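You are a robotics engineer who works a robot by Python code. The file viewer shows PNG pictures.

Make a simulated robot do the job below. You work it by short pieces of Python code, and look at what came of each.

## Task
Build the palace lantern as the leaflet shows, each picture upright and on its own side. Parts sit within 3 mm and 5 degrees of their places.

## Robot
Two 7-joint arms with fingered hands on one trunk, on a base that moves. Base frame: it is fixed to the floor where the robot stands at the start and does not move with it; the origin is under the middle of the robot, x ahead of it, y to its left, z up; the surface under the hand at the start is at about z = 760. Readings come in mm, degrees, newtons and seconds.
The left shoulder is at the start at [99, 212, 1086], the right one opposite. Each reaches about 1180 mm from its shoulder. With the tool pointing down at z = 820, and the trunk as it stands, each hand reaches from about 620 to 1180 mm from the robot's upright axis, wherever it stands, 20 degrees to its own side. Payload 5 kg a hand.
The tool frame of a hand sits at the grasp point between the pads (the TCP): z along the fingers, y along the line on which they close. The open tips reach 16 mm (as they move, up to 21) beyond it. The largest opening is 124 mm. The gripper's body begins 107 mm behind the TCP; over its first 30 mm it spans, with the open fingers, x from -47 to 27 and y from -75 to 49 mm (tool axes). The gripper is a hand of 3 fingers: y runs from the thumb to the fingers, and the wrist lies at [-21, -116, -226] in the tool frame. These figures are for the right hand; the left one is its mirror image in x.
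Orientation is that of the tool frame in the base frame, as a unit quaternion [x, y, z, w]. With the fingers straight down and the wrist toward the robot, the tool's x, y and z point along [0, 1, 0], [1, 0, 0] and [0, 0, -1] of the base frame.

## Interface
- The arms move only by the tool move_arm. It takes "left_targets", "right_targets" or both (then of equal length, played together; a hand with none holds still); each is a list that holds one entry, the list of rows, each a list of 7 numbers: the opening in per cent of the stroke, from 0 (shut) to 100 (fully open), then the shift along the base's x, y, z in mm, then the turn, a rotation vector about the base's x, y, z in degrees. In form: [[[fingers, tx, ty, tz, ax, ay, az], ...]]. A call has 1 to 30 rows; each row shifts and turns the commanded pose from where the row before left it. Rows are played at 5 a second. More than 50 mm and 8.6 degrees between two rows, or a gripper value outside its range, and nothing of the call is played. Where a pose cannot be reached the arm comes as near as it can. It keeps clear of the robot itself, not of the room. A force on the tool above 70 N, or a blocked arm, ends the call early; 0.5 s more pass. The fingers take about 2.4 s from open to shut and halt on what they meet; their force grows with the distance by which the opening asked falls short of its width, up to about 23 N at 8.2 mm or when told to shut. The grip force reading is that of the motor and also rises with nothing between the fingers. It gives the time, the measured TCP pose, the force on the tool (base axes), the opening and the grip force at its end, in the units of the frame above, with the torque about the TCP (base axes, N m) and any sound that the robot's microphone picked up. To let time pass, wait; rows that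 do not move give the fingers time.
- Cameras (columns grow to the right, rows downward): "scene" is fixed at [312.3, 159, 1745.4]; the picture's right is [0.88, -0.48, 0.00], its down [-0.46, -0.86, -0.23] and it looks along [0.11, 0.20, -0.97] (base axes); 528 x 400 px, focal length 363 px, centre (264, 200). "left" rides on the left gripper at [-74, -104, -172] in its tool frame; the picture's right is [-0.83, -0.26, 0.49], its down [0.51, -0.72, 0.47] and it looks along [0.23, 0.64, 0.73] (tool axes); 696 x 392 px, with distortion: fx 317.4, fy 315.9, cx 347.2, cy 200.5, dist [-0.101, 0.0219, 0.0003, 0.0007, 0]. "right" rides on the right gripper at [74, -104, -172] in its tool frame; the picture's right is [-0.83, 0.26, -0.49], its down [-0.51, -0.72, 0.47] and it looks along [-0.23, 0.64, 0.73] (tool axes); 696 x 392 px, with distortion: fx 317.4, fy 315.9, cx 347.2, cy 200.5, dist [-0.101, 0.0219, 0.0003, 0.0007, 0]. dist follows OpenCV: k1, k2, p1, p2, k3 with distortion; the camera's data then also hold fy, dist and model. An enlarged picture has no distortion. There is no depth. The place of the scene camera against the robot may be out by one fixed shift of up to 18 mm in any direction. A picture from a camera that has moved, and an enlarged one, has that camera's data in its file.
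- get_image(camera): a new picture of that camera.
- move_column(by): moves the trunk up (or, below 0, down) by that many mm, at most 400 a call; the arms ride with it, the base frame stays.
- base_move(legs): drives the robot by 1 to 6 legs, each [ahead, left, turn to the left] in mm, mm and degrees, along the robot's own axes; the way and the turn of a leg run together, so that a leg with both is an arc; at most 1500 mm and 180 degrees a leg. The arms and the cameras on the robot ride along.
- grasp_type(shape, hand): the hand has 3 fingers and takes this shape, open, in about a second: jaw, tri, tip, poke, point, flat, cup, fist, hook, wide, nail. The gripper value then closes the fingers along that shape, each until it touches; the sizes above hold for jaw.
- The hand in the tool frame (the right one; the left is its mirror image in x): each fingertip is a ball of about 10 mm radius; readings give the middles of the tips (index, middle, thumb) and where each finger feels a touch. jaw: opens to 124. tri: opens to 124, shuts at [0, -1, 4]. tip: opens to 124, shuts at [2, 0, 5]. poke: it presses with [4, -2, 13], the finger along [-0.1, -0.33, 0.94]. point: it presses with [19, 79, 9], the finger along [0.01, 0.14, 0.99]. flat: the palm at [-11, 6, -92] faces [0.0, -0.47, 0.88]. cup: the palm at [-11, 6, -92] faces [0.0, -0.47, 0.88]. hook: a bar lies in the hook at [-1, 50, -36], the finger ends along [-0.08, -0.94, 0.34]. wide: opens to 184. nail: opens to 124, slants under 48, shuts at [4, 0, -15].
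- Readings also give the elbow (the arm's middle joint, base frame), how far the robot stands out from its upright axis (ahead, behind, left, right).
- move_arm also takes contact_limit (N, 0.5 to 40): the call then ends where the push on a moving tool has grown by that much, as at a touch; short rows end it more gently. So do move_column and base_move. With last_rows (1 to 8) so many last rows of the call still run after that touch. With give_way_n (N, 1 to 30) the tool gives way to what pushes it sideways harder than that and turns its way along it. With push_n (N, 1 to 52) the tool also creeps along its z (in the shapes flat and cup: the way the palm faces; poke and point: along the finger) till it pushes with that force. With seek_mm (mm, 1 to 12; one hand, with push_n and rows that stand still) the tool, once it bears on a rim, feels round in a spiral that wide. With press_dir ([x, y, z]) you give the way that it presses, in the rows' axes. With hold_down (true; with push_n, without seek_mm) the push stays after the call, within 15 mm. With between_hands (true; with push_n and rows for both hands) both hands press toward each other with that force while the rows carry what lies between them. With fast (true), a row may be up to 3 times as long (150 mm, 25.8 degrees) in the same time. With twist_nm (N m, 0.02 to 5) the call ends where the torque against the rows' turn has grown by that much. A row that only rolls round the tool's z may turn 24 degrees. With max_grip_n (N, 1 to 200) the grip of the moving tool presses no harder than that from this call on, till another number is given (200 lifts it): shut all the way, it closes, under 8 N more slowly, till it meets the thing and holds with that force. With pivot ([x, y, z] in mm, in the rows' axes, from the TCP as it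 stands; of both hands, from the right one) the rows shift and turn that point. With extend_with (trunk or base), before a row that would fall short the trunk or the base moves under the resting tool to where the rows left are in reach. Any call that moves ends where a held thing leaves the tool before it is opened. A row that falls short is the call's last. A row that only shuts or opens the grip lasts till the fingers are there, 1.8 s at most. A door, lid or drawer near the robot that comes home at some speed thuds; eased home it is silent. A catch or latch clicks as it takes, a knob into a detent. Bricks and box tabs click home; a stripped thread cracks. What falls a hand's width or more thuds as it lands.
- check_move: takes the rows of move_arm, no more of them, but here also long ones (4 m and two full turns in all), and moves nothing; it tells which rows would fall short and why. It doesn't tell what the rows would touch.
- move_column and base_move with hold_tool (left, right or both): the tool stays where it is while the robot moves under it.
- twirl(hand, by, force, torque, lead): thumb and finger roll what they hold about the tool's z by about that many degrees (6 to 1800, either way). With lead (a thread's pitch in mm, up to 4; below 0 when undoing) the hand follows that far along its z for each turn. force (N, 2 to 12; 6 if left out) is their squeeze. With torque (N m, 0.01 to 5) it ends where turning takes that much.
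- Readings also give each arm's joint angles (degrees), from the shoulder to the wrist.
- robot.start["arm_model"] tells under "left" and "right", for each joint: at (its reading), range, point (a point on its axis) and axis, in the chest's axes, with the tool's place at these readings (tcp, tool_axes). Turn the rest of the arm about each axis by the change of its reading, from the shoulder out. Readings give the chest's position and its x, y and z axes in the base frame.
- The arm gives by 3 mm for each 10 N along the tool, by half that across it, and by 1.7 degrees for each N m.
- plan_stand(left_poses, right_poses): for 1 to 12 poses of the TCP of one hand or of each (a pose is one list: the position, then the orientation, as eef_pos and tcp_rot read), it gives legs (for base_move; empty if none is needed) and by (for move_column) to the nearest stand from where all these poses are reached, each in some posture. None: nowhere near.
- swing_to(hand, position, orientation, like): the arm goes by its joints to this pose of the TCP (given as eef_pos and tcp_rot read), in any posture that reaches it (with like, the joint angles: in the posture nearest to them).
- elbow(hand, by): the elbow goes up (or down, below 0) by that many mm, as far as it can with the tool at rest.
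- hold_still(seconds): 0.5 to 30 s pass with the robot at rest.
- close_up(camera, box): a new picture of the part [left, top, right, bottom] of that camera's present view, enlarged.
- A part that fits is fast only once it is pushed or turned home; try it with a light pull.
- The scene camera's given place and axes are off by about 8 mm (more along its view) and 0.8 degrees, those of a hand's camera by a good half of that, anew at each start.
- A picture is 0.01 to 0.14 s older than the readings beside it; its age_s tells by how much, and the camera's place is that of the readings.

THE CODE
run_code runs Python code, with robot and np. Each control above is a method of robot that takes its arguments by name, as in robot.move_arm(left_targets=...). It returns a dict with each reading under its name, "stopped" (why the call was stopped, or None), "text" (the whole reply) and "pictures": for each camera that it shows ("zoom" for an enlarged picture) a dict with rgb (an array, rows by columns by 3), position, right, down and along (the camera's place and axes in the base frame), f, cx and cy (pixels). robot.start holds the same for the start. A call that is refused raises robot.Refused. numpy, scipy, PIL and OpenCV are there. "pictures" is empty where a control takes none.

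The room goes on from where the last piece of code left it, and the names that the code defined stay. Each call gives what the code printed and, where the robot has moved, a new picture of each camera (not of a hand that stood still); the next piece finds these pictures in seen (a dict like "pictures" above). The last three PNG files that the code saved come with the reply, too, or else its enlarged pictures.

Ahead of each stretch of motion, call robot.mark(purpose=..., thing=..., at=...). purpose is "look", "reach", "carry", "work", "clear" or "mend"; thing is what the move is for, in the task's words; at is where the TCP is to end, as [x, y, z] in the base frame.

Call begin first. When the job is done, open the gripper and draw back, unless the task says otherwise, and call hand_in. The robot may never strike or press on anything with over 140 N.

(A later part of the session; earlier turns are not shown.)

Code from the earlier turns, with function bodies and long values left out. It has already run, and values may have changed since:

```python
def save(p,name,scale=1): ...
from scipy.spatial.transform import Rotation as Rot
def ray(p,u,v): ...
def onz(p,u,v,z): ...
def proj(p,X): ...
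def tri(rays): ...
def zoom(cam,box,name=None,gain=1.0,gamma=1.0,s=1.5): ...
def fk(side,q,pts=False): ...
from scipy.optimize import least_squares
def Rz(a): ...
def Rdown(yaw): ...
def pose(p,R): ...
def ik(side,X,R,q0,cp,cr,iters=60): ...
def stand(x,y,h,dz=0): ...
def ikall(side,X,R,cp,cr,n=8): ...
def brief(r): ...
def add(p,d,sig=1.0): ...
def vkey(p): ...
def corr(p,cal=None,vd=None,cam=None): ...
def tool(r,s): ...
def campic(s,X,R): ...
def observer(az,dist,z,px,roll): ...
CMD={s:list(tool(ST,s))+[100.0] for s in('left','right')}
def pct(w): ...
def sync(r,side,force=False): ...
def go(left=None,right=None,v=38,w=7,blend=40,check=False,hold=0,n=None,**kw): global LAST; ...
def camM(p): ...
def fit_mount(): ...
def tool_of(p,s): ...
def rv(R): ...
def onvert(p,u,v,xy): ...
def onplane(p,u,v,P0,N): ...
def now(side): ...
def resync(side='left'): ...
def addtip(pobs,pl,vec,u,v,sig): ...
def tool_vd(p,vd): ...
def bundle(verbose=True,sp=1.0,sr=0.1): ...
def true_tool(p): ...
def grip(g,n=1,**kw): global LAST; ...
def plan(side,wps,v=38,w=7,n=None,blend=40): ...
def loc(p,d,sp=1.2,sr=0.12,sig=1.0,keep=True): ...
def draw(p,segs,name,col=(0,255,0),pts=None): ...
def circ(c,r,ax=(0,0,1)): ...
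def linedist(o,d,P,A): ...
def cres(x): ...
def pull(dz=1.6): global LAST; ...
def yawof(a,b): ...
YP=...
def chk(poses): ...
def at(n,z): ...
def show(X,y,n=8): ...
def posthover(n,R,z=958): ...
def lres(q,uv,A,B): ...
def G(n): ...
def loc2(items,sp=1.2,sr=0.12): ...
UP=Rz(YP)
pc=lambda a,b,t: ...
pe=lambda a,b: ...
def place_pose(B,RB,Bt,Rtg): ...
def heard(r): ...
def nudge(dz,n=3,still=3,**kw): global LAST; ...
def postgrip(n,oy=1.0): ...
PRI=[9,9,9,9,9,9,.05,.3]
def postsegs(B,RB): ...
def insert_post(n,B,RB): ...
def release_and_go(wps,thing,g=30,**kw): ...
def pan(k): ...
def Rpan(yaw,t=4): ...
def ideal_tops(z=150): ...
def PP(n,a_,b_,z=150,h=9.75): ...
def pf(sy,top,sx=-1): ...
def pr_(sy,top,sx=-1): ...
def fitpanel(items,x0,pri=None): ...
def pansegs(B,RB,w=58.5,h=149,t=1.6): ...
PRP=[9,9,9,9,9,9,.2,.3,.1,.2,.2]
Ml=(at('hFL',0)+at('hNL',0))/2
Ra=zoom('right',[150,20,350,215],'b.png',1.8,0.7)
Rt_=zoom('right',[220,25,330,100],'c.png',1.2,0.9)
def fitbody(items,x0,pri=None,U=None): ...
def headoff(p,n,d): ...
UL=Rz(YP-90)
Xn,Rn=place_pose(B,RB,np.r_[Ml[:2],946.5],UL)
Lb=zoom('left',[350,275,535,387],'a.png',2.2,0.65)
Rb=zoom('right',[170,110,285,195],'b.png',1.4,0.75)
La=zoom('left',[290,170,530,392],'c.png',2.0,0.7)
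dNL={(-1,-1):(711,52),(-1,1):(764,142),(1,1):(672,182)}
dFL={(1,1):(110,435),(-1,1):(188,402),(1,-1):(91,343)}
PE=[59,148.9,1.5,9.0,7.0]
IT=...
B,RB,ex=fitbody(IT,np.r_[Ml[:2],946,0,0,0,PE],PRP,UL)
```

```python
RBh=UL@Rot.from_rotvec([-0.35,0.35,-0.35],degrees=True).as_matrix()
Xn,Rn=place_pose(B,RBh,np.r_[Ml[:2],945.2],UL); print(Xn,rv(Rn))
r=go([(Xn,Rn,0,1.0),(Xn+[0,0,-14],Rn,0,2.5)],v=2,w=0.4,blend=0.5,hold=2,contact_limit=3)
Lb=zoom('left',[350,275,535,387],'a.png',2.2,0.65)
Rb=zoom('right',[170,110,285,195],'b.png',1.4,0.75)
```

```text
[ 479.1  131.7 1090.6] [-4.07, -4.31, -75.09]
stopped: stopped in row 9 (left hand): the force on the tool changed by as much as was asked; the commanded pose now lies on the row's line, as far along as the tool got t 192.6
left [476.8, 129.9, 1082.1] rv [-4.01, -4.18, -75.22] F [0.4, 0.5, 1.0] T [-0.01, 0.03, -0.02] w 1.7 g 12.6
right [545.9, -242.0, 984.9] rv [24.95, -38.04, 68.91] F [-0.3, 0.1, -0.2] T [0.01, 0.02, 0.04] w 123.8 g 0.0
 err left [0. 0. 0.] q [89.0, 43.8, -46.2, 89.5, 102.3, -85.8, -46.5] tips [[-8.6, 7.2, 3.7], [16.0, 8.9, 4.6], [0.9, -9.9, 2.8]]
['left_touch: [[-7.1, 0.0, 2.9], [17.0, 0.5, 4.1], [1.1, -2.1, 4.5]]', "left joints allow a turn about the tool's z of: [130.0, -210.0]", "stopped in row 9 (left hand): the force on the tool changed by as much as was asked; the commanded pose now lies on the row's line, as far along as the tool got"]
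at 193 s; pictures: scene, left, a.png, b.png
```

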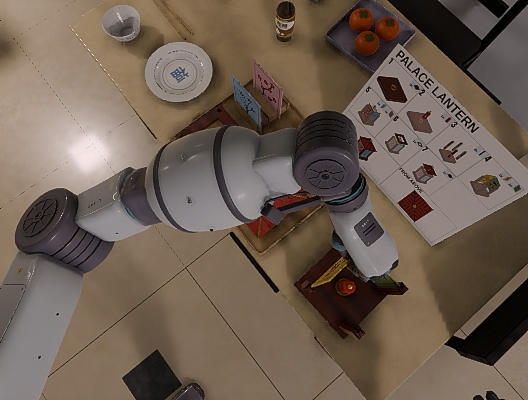

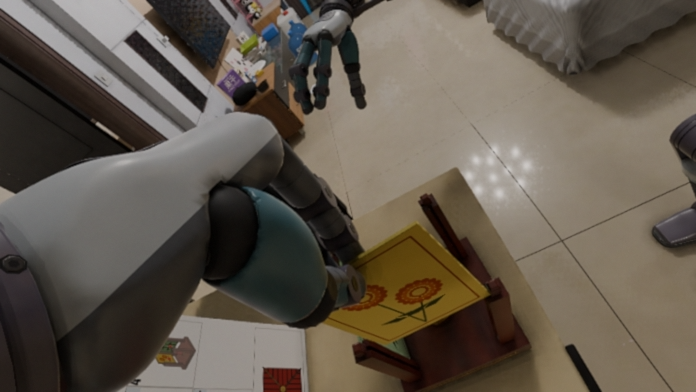

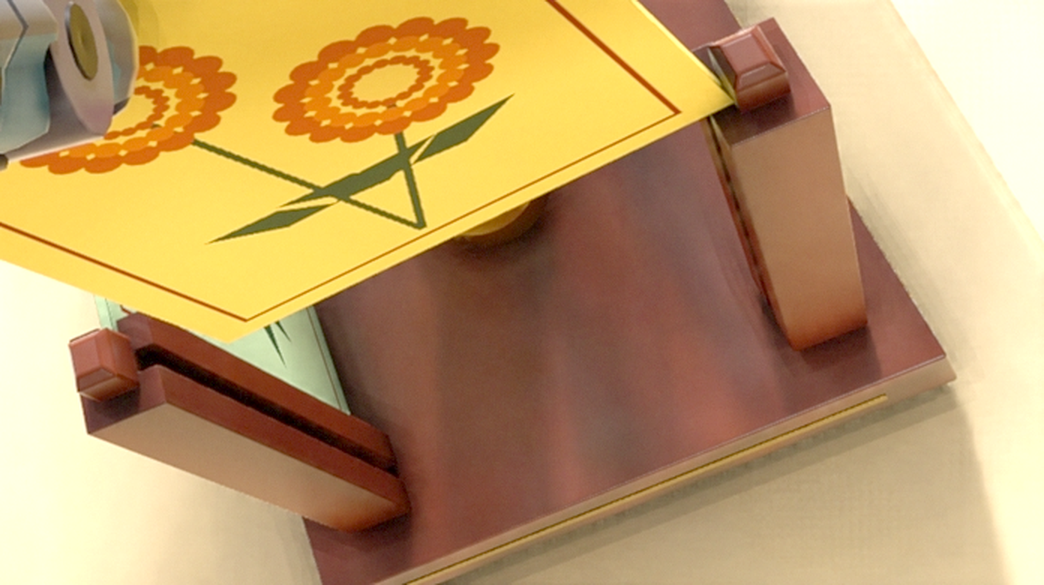

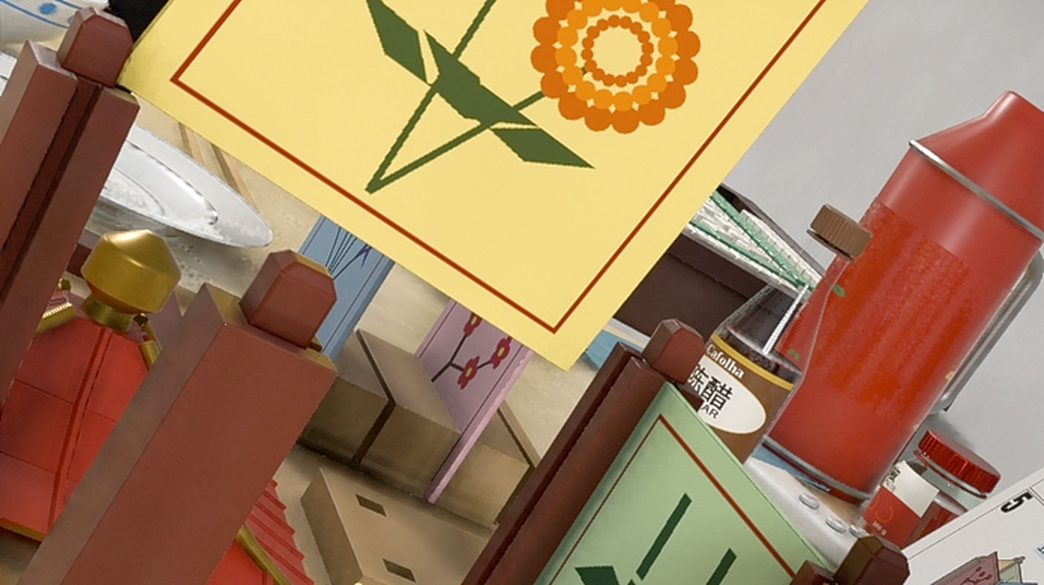

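```python
La=zoom('left',[290,170,550,392],'a.png',2.2,0.65)
Lz=zoom('left',[455,262,525,330],'b.png',2.4,0.6)
Ra=zoom('right',[90,20,330,290],'c.png',2.0,0.7)
```

```text
at 193 s; pictures: a.png, b.png, c.png
```

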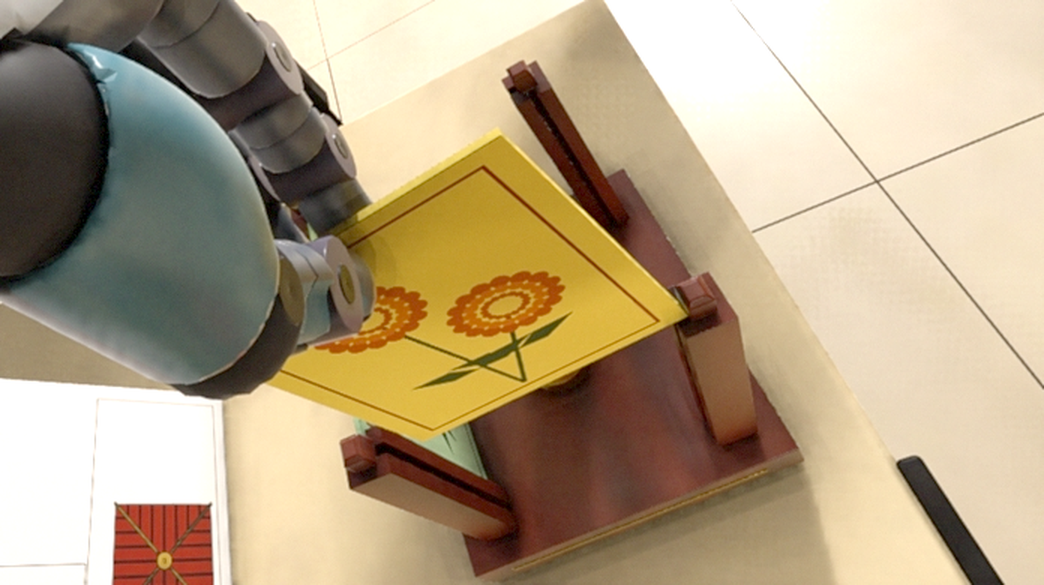

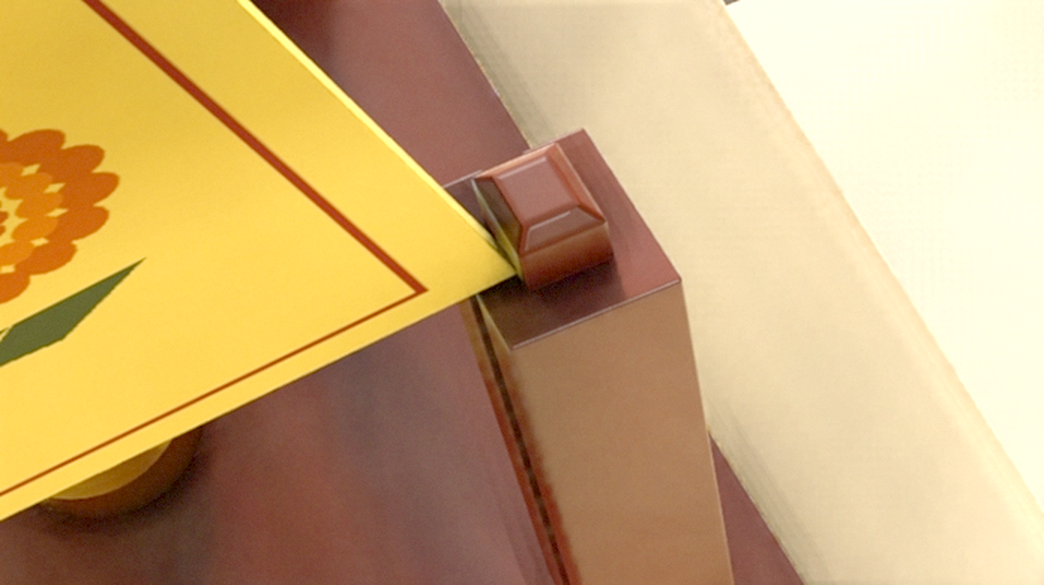

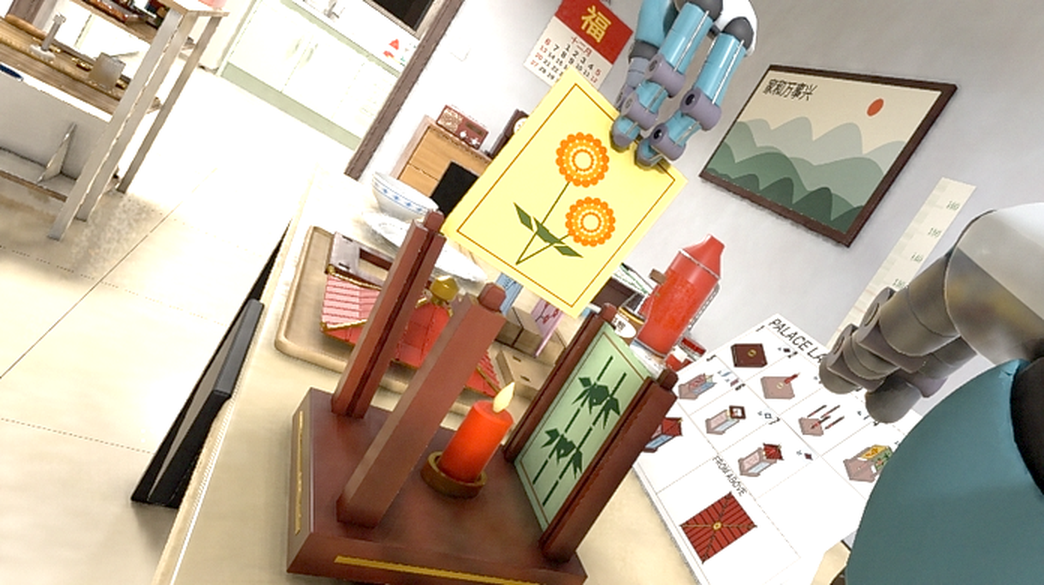

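```python
Rz1=zoom('right',[150,100,210,150],'a.png',1.8,0.7)
Rz2=zoom('right',[100,170,170,230],'b.png',2.2,0.65)
Sz=zoom('scene',[285,240,365,310],'c.png',2.2,0.6)
```

```text
at 193 s; pictures: a.png, b.png, c.png
```

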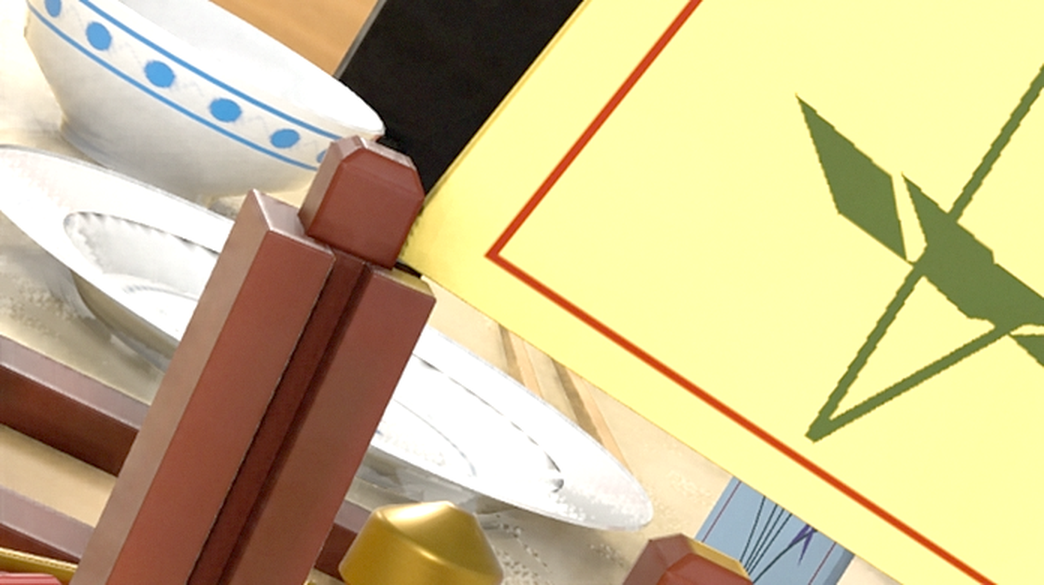

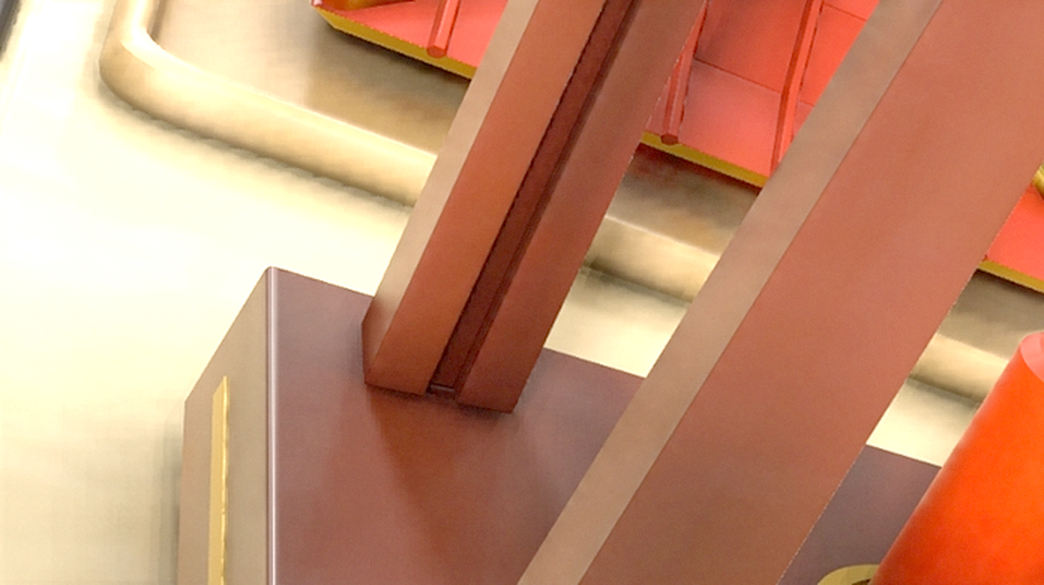

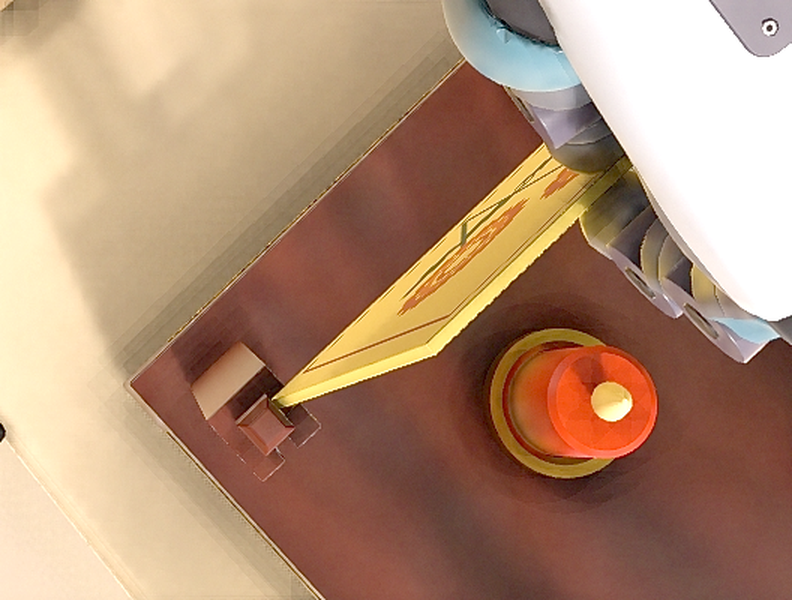

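```python
dFL={(1,1):(87,434),(-1,1):(165,402)}
loc2([(Lb,'cNL',(947,356)),(La,'cFL',(477,577)),(La,'cNR',(623,169))]+[(Lb,PP('FL',*k),uv) for k,uv in dFL.items()])
loc2([(Rb,PP('NR',-1,1),(204,282)),(Rb,PP('NR',1,-1),(336,372)),(Rb,PP('FL',-1,1),(618,343)),(Rz2,'cNL',(269,266)),(Ra,'cFR',(587,574))])
IT=[(Lz,pf(-1,0),(517,274)),(Lb,pf(1,0),(226,343)),(Lz,pr_(-1,0),(423,291)),(Lb,pr_(1,0),(247,320)),(La,pf(-1,1),(500,134)),(La,pr_(-1,1),(482,166)),
 (Rb,pf(1,0,1),(567,372)),(Rz1,pr_(-1,0,1),(490,256)),(Rb,pr_(1,0,1),(553,331)),(Ra,pf(-1,1,1),(572,65)),(Ra,pf(1,1,1),(686,180))]
B,RB,ex=fitbody(IT,np.r_[Ml[:2],940,0,0,0,PE],[20]*6+PRP[6:],UL)
print([UP.T@(B+RB@[0,y,0]-Ml) for y in(59,-59)])
Bp,RBp,_=fitbody([(Lz,pc(-1,-1,1),(584,128)),(Lz,pc(-1,1,1),(680,280)),(Lz,pc(1,1,1),(512,349)),(Lb,pc(-1,1,0),(867,325)),(Lb,pc(1,1,0),(795,350)),
 (Rz1,pc(-1,1,1),(251,189)),(Rz1,pc(1,-1,1),(435,296)),(Rz1,pc(-1,-1,1),(270,229)),(Rz2,pc(1,-1,0),(513,412)),(Rz2,pc(-1,-1,0),(366,384)),(Sz,pc(1,-1,1),(321,427)),(Sz,pc(-1,-1,1),(264,481))],np.r_[at('hNL',793),0,0,0,9.75,150],pri=PRI)
print('corner in post frame',[RBp.T@(B+RB@[x,-59,0]-Bp) for x in(-1.5,1.5)])
X,R=true_tool(Lb); print(X,rv(R),R.T@(B+RB@[0,0,149]-X))
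```

```text
loc left [-0.37, 0.21, -0.02, 0.03, -0.08, -0.02] res [0.0, 0.3, -2.1, 0.2, 0.0, -0.4, 0.0, 1.4, 0.6, -1.7]
loc right [3.26, -1.07, -1.08, 0.14, 0.08, 0.15] res [0.3, 0.3, 0.4, 1.3, -0.6, -2.2, -0.2, -0.5, 0.0, 2.0]
fit [463.41, 130.1, 938.32, -6.32, 0.33, -1.43, 59.04, 149.04, 1.5, 9.1, 6.84] 
 sd [0.08, 0.12, 0.16, 0.06, 0.12, 0.09] 
 res [0.1, -0.4, 1.3, -0.1, -0.2, 0.4, -1.3, 0.0, 0.4, 0.6, 0.1, -0.8, -1.0, -0.3, 0.4, -0.1, 0.4, 0.2, -0.9, 0.6, 1.4, 0.3]
[array([ 42.4,  -1.1, 931.8]), array([-74.8,   1.8, 944.8])]
fit [415.66, 117.88, 794.02, -0.13, -5.52, 0.0, 9.73, 149.83] 
 sd [0.1, 0.19, 0.14, 0.08, 0.04, 0.21] 
 res [-0.6, 0.1, 1.9, -0.6, 0.1, -0.5, -0.4, -0.9, -1.7, 1.9, 1.4, -0.5, 1.1, 1.6, -0.1, 0.2, -1.5, 0.9, 0.5, -0.9, -2.9, -0.4, -3.7, 0.7]
corner in post frame [array([  5.2,   2.9, 151. ]), array([  5.2,  -0.1, 151. ])]
[ 478.7  131.9 1081.9] [-3.89, -4.29, -75.17] [ 1.1 -0.5 -4.6]
at 193 s; pictures: none, as the robot has not moved
```

```python
CMD['left'][0]=X.copy(); CMD['left'][1]=R
W1=place_pose(B,RB,np.r_[Ml[:2],947.5]+UP@[-12,0.3,0],UL)
W2=place_pose(B,RB,np.r_[Ml[:2],947.5]+UP@[-0.3,0,0],UL)
print(W1[0],rv(W1[1]),W2[0])
robot.mark(purpose='mend',thing='yellow panel',at=list(W2[0]))
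r=go([(W1[0],W1[1],0,2.5),(W2[0],W2[1],0,1.5)],v=2,w=1.3,blend=1,hold=3)
Lb=zoom('left',[360,265,545,377],'a.png',2.2,0.65)
Rb=zoom('right',[170,110,285,195],'b.png',1.4,0.75)
La=zoom('left',[290,170,550,392],'c.png',2.0,0.7)
```

```text
[ 467.1  130.  1091.9] [1.26, -8.81, -73.96] [ 478.6  132.5 1091.9]
stopped: None t 196.5
left [477.7, 131.9, 1091.6] rv [0.96, -8.45, -74.2] F [-0.4, -1.4, -0.6] T [0.0, 0.0, 0.02] w 1.6 g 11.7
right [546.1, -242.0, 984.9] rv [24.95, -38.04, 68.91] F [-0.2, 0.8, 0.2] T [0.02, 0.01, -0.02] w 123.8 g 0.0
 err left [-0.9 -0.6 -0.3] q [87.8, 45.8, -44.7, 94.0, 99.4, -81.9, -46.6] tips [[-8.3, 7.5, 4.2], [15.0, 8.0, 5.4], [1.3, -10.6, 3.5]]
['left_mean force: [-0.32, -0.4, -0.32]', 'left_touch: [[-8.4, 0.5, 3.8], [15.3, 1.1, 4.5], [1.0, -1.5, 3.6]]', "left joints allow a turn about the tool's z of: [130.0, -200.0]"]
at 197 s; pictures: scene, left, a.png, b.png, c.png
```

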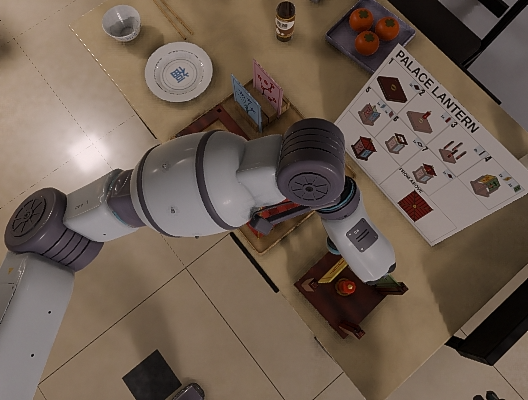

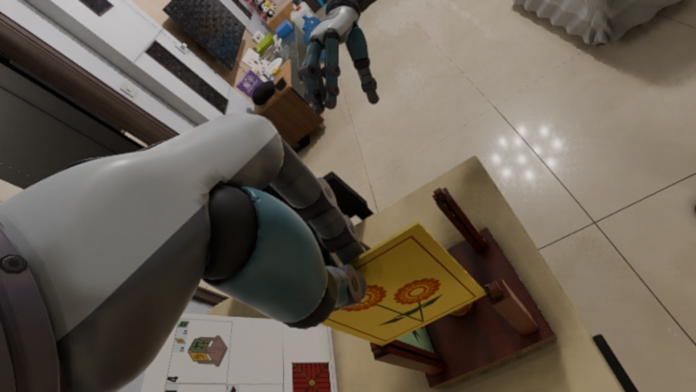

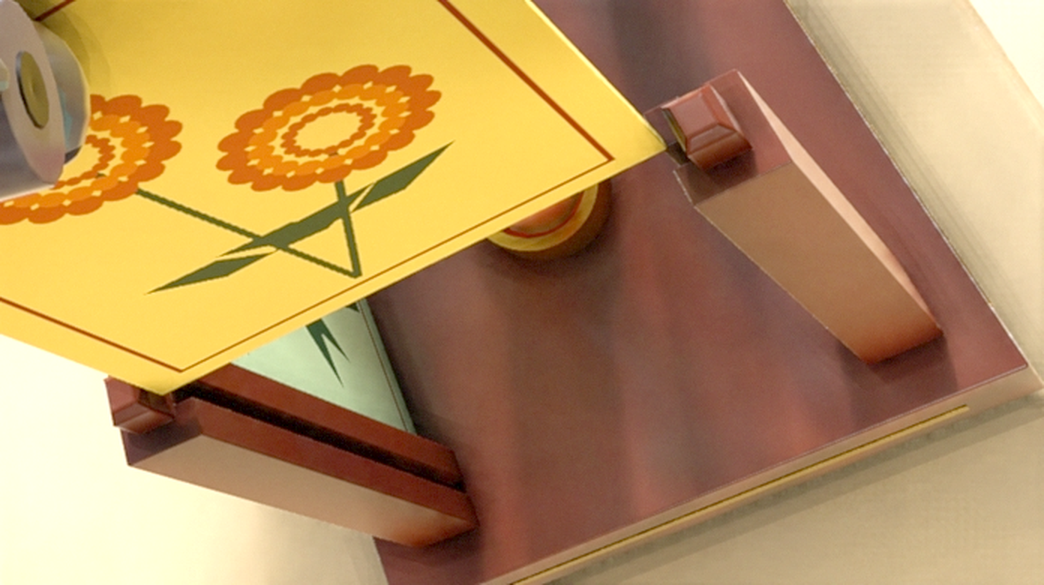

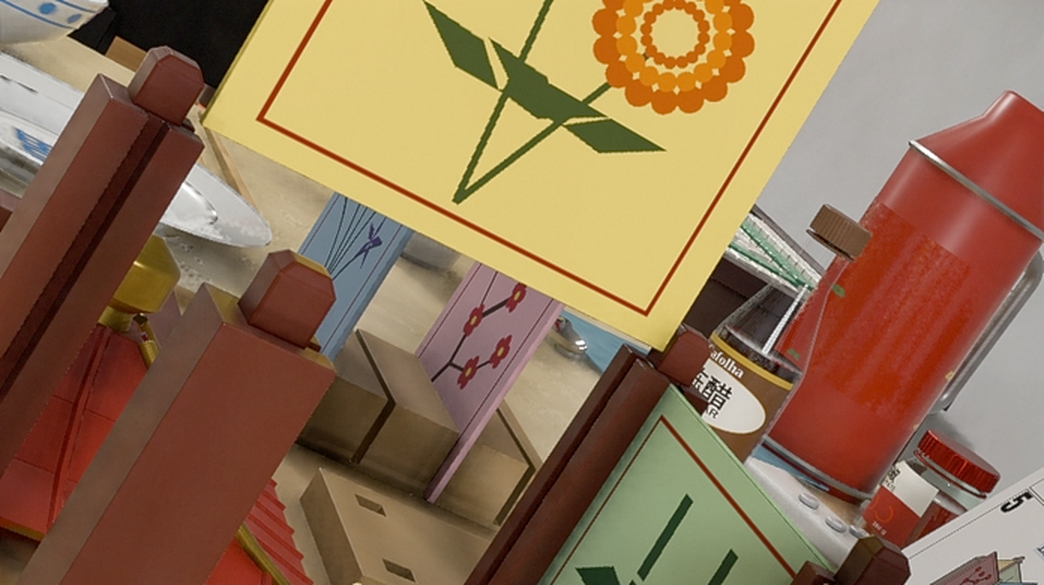

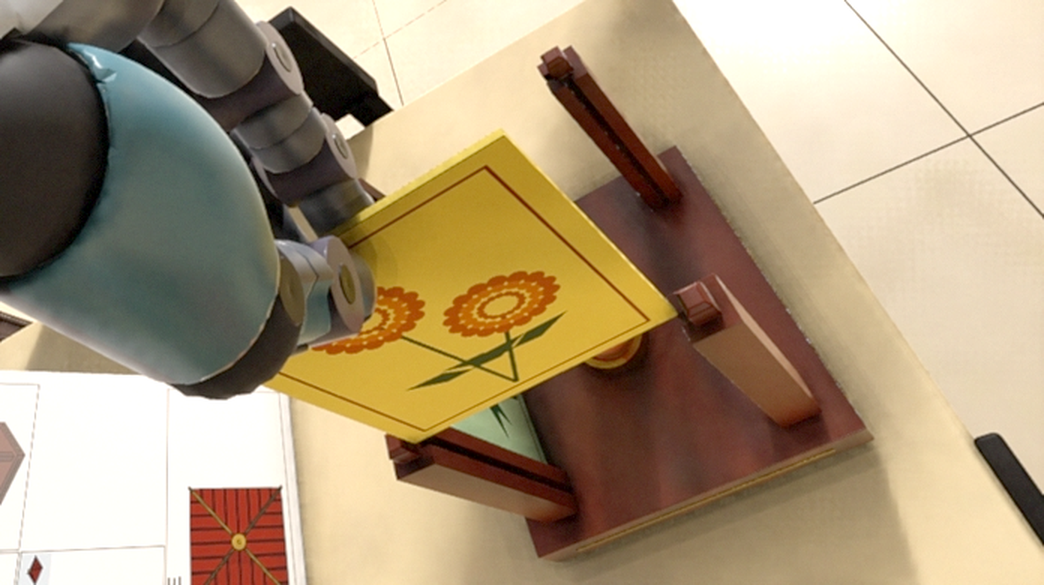

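```python
dNL={(-1,-1):(739,69),(-1,1):(791,164),(1,1):(694,206)}; dFL={(1,1):(128,466),(-1,1):(205,434),(1,-1):(106,377)}
loc2([(Lb,'cNL',(1029,365)),(La,'cFL',(539,558)),(La,'cNR',(675,146))]+[(Lb,PP('NL',*k),uv) for k,uv in dNL.items()])
loc2([(Rb,PP('NL',-1,1),(98,73)),(Rb,PP('NL',1,-1),(204,145)),(Rb,PP('NR',-1,1),(203,282)),(Rb,PP('NR',1,-1),(335,372))])
headoff(Lb,'NL',dNL); headoff(Lb,'FL',dFL)
IT=[(Lb,pf(-1,0),(667,149)),(Lb,pf(1,0),(161,396)),(Lb,pr_(-1,0),(612,159)),(Lb,pr_(1,0),(180,370)),(La,pf(-1,1),(503,136)),(La,pr_(-1,1),(485,167)),
 (Rb,pf(-1,0,1),(204,125)),(Rb,pf(1,0,1),(662,351)),(Rb,pr_(-1,0,1),(260,120)),(Rb,pr_(1,0,1),(645,313))]
B,RB,ex=fitbody(IT,np.r_[Ml[:2],946,0,0,0,PE],PRP,UL)
print([UP.T@(B+RB@[0,y,0]-Ml) for y in(59,-59)])
```

```text
loc left [1.0, -0.69, 0.86, 0.06, 0.05, -0.08] res [0.5, 0.9, -0.2, -0.9, 0.9, -0.4, -3.7, 1.5, 0.8, -2.9, 0.2, 0.2]
loc right [1.46, -0.8, -0.41, 0.05, 0.03, -0.09] res [0.2, -0.8, 0.0, 0.3, -0.2, -0.4, 0.1, 0.9]
NL head offset u,v [[-0.7, 0.0], [0.4, 0.4], [0.0, -0.1]]
FL head offset u,v [[2.6, -0.3], [2.0, 0.3], [2.7, -0.2]]
fit [482.63, 132.93, 946.47, 0.98, -0.45, 0.87, 59.17, 148.96, 1.5, 9.07, 6.94] 
 sd [0.1, 0.14, 0.14, 0.07, 0.14, 0.12] 
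 res [-2.3, 0.2, 1.3, -1.2, -1.1, 0.7, 0.9, 1.4, 0.8, -0.0, 0.2, -0.6, -1.0, -0.2, 0.0, 0.3, 0.0, -1.6, 1.2, 0.7]
[array([ 62.1,  -0.7, 947.5]), array([-55.8,  -2.5, 945.5])]
at 197 s; pictures: none, as the robot has not moved
```

```python
RBh=UL@Rot.from_rotvec([0.8,0,0.87],degrees=True).as_matrix()
Xn,Rn=place_pose(B,RBh,np.r_[Ml[:2],945.0],UL); print(Xn,rv(Rn),Xn-CMD['left'][0])
r=go([(Xn,Rn,0,1.0)],v=2,w=0.4,blend=0.5,hold=3)
Lb=zoom('left',[360,265,545,377],'a.png',2.2,0.65)
Rb=zoom('right',[170,110,285,195],'b.png',1.4,0.75)
La=zoom('left',[290,170,550,392],'c.png',2.0,0.7)
```

```text
[ 477.1  133.9 1090.5] [0.53, -8.3, -74.8] [-1.5  1.3 -1.4]
stopped: None t 198.2
left [475.8, 133.2, 1091.1] rv [0.26, -7.94, -74.91] F [-0.6, -0.4, -0.9] T [-0.02, -0.01, 0.03] w 1.0 g 11.3
right [546.1, -241.9, 984.9] rv [24.95, -38.04, 68.91] F [-0.5, -0.4, -0.1] T [0.0, -0.01, -0.01] w 123.8 g 0.1
 err left [-1.3 -0.7  0.6] q [87.8, 45.6, -44.7, 93.4, 100.2, -82.8, -47.4] tips [[-8.3, 7.5, 4.2], [15.0, 8.0, 5.4], [0.9, -11.0, 2.9]]
['left_mean force: [-0.16, -0.09, -0.18]', 'left_touch: [[-8.8, -0.2, 3.7], [15.4, -0.2, 4.3], [0.3, -2.7, 4.2]]', "left joints allow a turn about the tool's z of: [130.0, -200.0]"]
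at 198 s; pictures: scene, a.png, b.png, c.png
```

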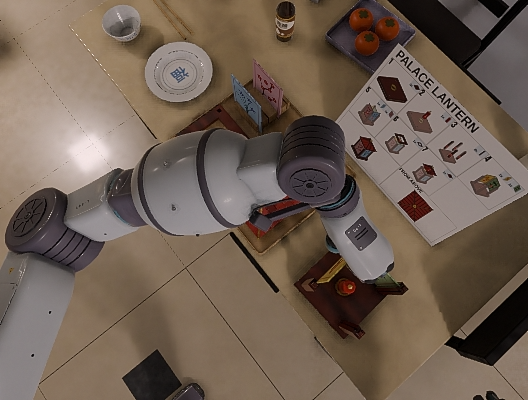

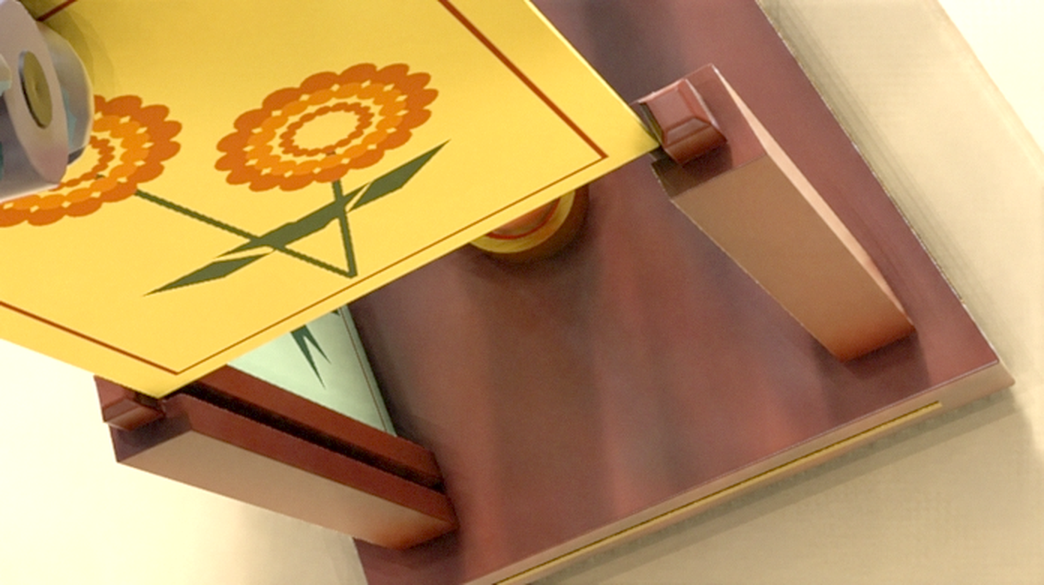

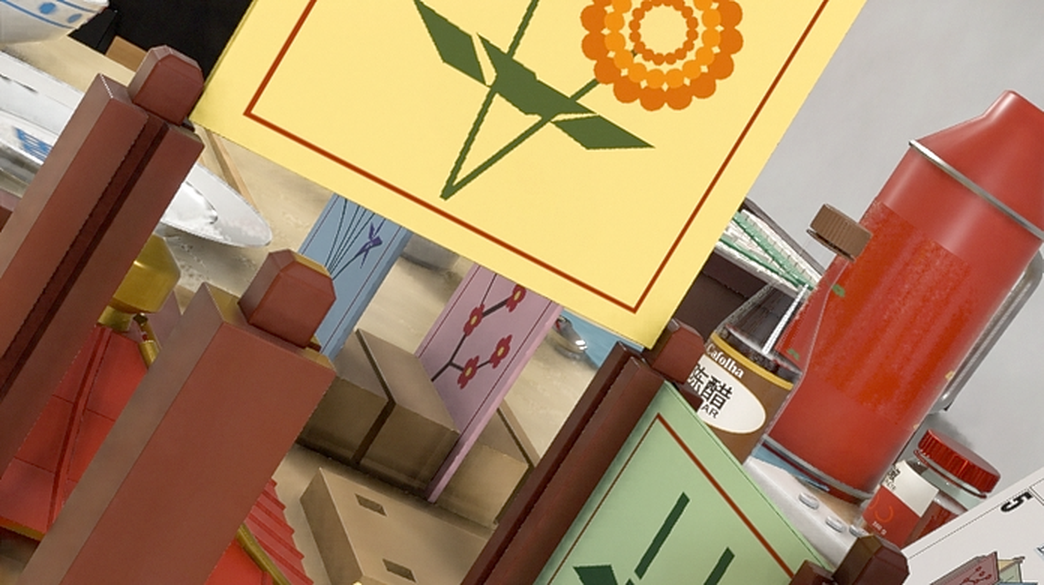

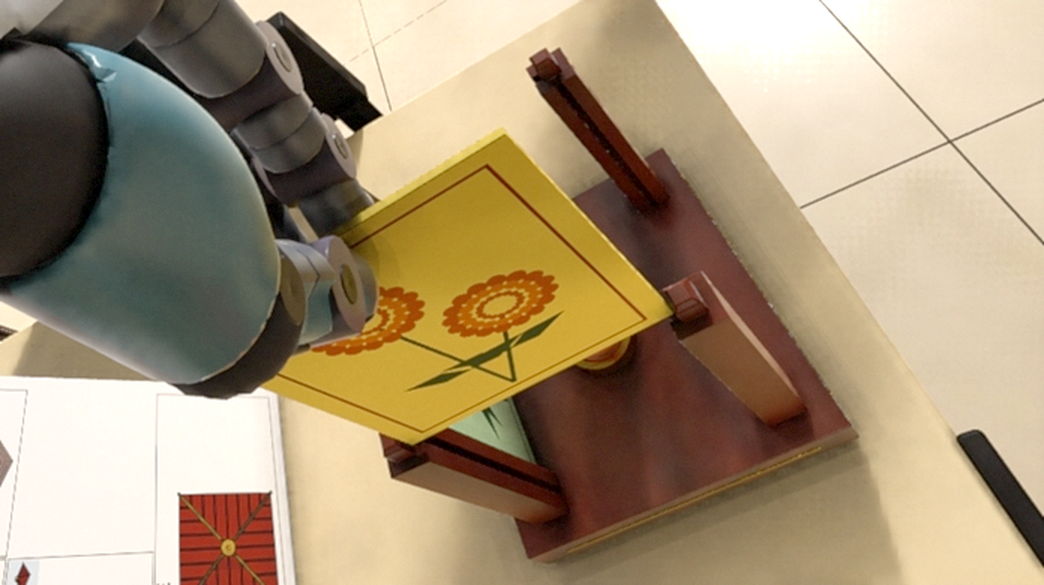

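```python
Lz1=zoom('left',[460,268,520,325],'a.png',2.4,0.6)
Lz2=zoom('left',[350,320,415,380],'b.png',3.2,0.55)
dNL={(-1,-1):(713,63),(-1,1):(766,157),(1,1):(672,199)}; dFL={(1,1):(118,461),(-1,1):(195,428),(1,-1):(95,376)}
loc2([(Lb,'cNL',(999,360)),(La,'cFL',(529,559)),(La,'cNR',(662,148))]+[(Lb,PP('NL',*k),uv) for k,uv in dNL.items()]+[(Lb,PP('FL',*k),uv) for k,uv in list(dFL.items())[:2]])
loc2([(Rb,PP('NL',-1,1),(98,73)),(Rb,PP('NL',1,-1),(204,145)),(Rb,PP('NR',-1,1),(203,282)),(Rb,PP('NR',1,-1),(335,372)),(Rb,PP('FL',-1,1),(617,342))])
headoff(Lb,'NL',dNL); headoff(Lb,'FL',dFL)
IT=[(Lb,pf(-1,0),(661,147)),(Lb,pf(1,0),(157,399)),(Lb,pr_(-1,0),(606,157)),(Lb,pr_(1,0),(177,373)),(La,pf(-1,1),(504,134)),(La,pr_(-1,1),(486,165)),
 (Rb,pf(-1,0,1),(189,119)),(Rb,pf(1,0,1),(651,349)),(Rb,pr_(-1,0,1),(246,114)),(Rb,pr_(1,0,1),(634,311))]
B,RB,ex=fitbody(IT,np.r_[Ml[:2],946,0,0,0,PE],PRP,UL)
print([UP.T@(B+RB@[0,y,0]-Ml) for y in(59,-59)])
```

```text
loc left [1.24, -0.34, 1.04, 0.11, 0.19, 0.04] res [1.4, 0.8, -0.5, -0.6, 0.4, -0.2, -2.2, 1.6, 0.9, -3.8, -0.9, -0.0, 1.9, 1.5, -1.0, -1.0]
loc right [2.19, 0.59, -1.21, 0.12, -0.04, 0.01] res [0.6, -0.5, 0.5, 0.8, -0.4, -0.3, 0.3, 1.4, -1.2, -2.2]
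NL head offset u,v [[-0.5, -0.1], [0.5, 0.5], [-0.1, 0.1]]
FL head offset u,v [[0.4, -0.4], [-0.2, 0.3], [0.9, 0.4]]
fit [479.76, 134.16, 945.64, 0.68, -0.63, 0.76, 59.17, 148.98, 1.46, 9.12, 6.94] 
 sd [0.09, 0.14, 0.15, 0.08, 0.14, 0.11] 
 res [-1.6, -0.2, 1.5, -1.0, 0.1, 0.8, 0.6, 1.1, 1.3, -0.4, 0.3, -0.5, 0.3, -0.5, -0.2, 1.0, 1.0, -1.3, 0.8, 0.9]
[array([ 59.6,   1.1, 946.3]), array([-58.3,  -0.5, 944.9])]
at 198 s; pictures: a.png, b.png
```

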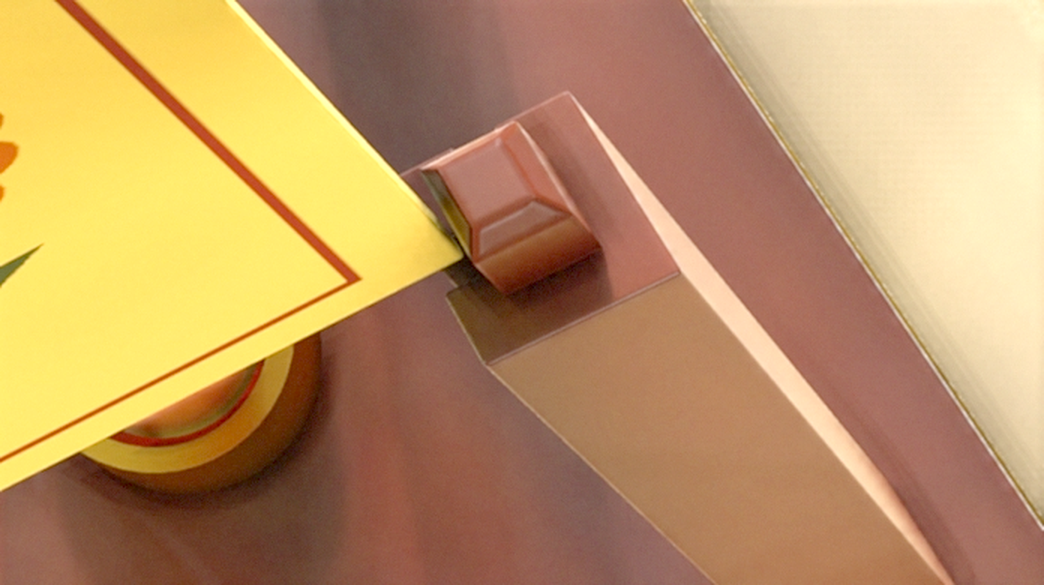

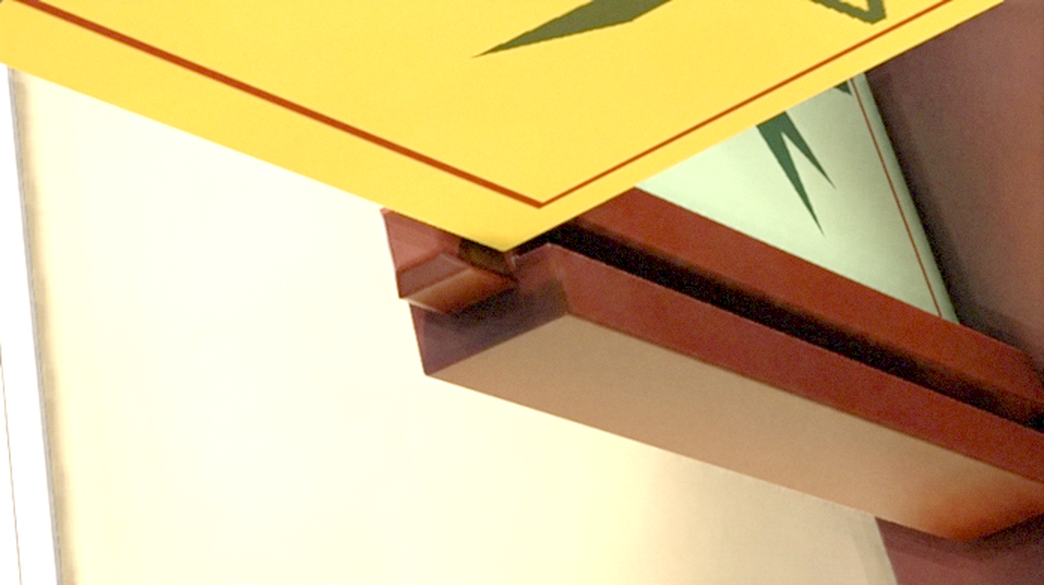

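```python
def gap(p,corner,zc,lip,U=UL):
    c_=onz(corr(p),*corner,zc); l_=onz(corr(p),*lip,942.6); return (U.T@(c_-l_))[0]
print('gap to outer lip (want 0.9): FL',gap(Lz2,(507,251),946.3,(551,243)),'NL',gap(Lz1,(463,259),944.9,(446,293)))
RBh=UL@Rot.from_rotvec([0.0,0,0.7],degrees=True).as_matrix()
Xn,Rn=place_pose(B,RBh,np.r_[Ml[:2],945.0]+UP@[0.2,0,0],UL); print(Xn,rv(Rn),Xn-CMD['left'][0])
r=go([(Xn,Rn,0,1.0)],v=2,w=0.4,blend=0.5,hold=3)
Lz1=zoom('left',[460,268,520,325],'a.png',2.4,0.6)
Lz2=zoom('left',[350,320,415,380],'b.png',3.2,0.55)
Rb=zoom('right',[170,110,285,195],'c.png',1.4,0.75)
```

```text
gap to outer lip (want 0.9): FL -0.0942651414832007 NL 1.2688308245967923
[ 476.7  133.5 1089.9] [0.48, -8.31, -75.5] [-0.4 -0.4 -0.6]
stopped: None t 199.5
left [475.5, 132.9, 1089.7] rv [0.44, -7.94, -75.5] F [0.6, 0.5, -0.4] T [0.02, -0.03, 0.04] w 1.0 g 11.9
right [546.1, -242.0, 984.9] rv [24.95, -38.04, 68.91] F [0.0, 0.0, -0.8] T [0.02, 0.01, 0.02] w 123.8 g 0.0
 err left [-1.2 -0.6 -0.2] q [87.8, 45.5, -44.7, 93.3, 100.4, -83.0, -47.7] tips [[-8.3, 7.5, 4.2], [15.0, 8.0, 5.4], [0.9, -11.0, 2.9]]
['left_mean force: [-0.31, -0.08, -0.09]', 'left_touch: [[-7.8, -0.3, 3.7], [15.6, 0.0, 3.1], [0.7, -2.8, 3.9]]', "left joints allow a turn about the tool's z of: [130.0, -200.0]"]
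at 200 s; pictures: scene, a.png, b.png, c.png
```

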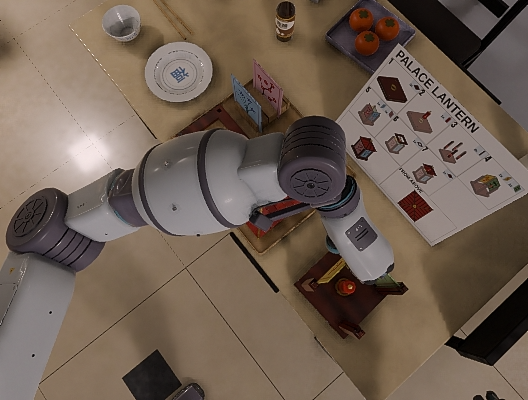

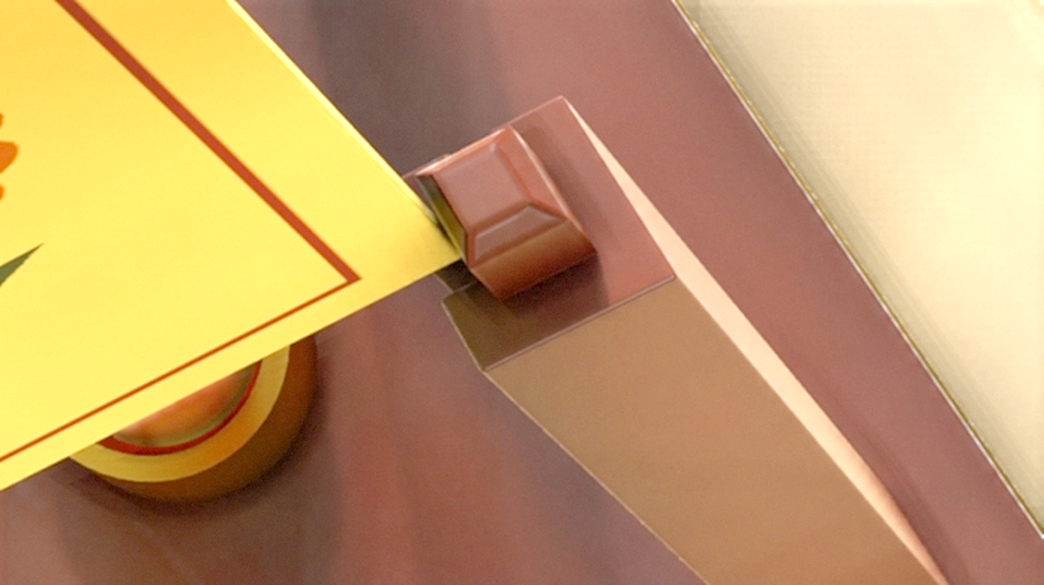

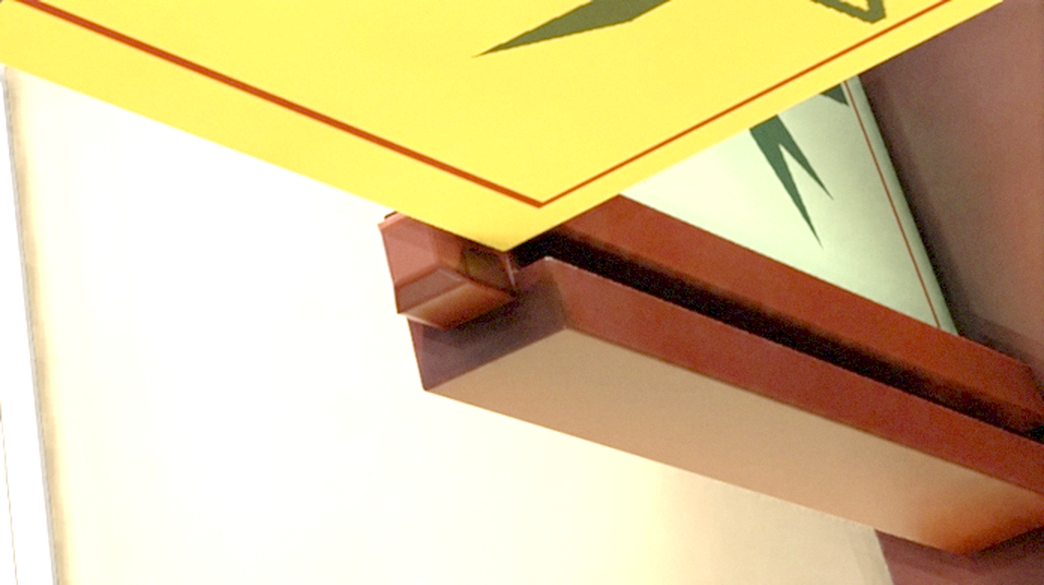

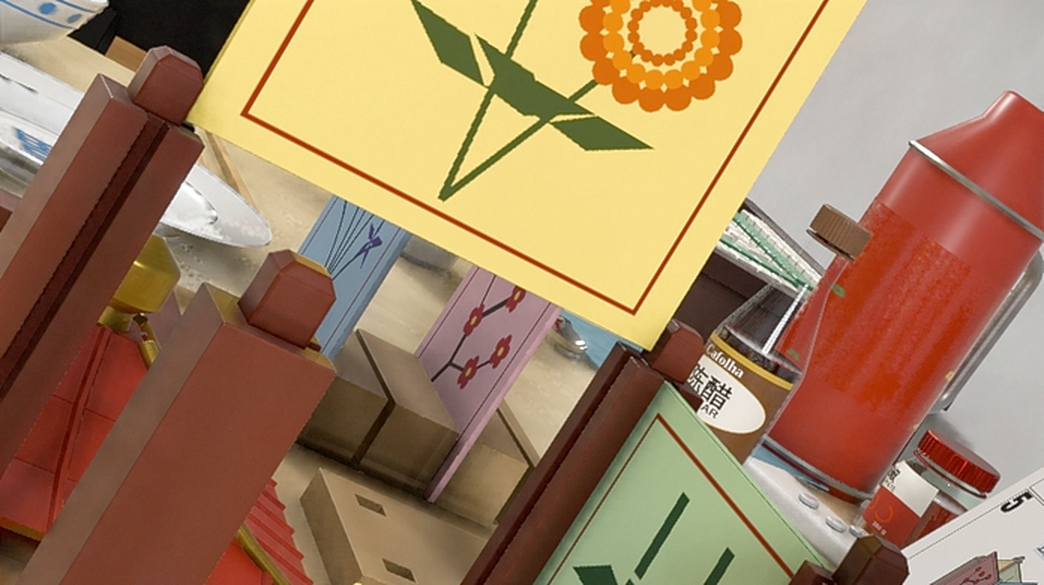

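```python
g1,g2=gap(Lz2,(508,251),945.9,(548,257)),gap(Lz1,(462,259),944.6,(441,298)); print(g1,g2)
print('groove width NL',UL.T@(onz(corr(Lz1),441,298,942.6)-onz(corr(Lz1),484,371,942.6)),UL.T@(onz(corr(Lz1),562,97,942.6)-onz(corr(Lz1),675,278,942.6)))
dv=((g1+g2)/2-0.95)
Xn=CMD['left'][0]+UP@[0,dv,0]
r=go([(Xn+[0,0,-0.5],Rn,0,0.5),(Xn+[0,0,-5.5],Rn,0,1.5)],v=1.5,blend=0.3,hold=2,contact_limit=2.5)
Lz1=zoom('left',[460,268,520,325],'a.png',2.4,0.6)
Lz2=zoom('left',[350,320,415,380],'b.png',3.2,0.55)
Rb=zoom('right',[170,110,285,195],'c.png',1.4,0.75)
```

```text
1.25506640621041 1.590977815080271
groove width NL [7.7 0.1 0. ] [19.6 -0.2  0. ]
stopped: None t 201.5
left [476.5, 133.7, 1084.5] rv [0.44, -7.94, -75.5] F [-0.4, -0.1, -0.3] T [0.0, 0.0, 0.01] w 1.0 g 12.0
right [546.1, -241.9, 984.9] rv [24.95, -38.04, 68.91] F [0.7, 0.0, 0.4] T [-0.02, 0.01, 0.01] w 123.8 g 0.0
 err left [-0.1 -0.3  0.1] q [87.4, 45.5, -44.7, 93.2, 100.2, -82.7, -48.1] tips [[-8.3, 7.5, 4.2], [15.0, 8.0, 5.4], [0.9, -11.0, 2.9]]
['left_mean force: [-0.19, -0.06, -0.19]', 'left_touch: [[-7.7, 0.1, 4.0], [14.5, -1.2, 4.3], [0.2, -2.1, 3.4]]', "left joints allow a turn about the tool's z of: [130.0, -200.0]"]
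at 202 s; pictures: scene, left, a.png, b.png, c.png
```

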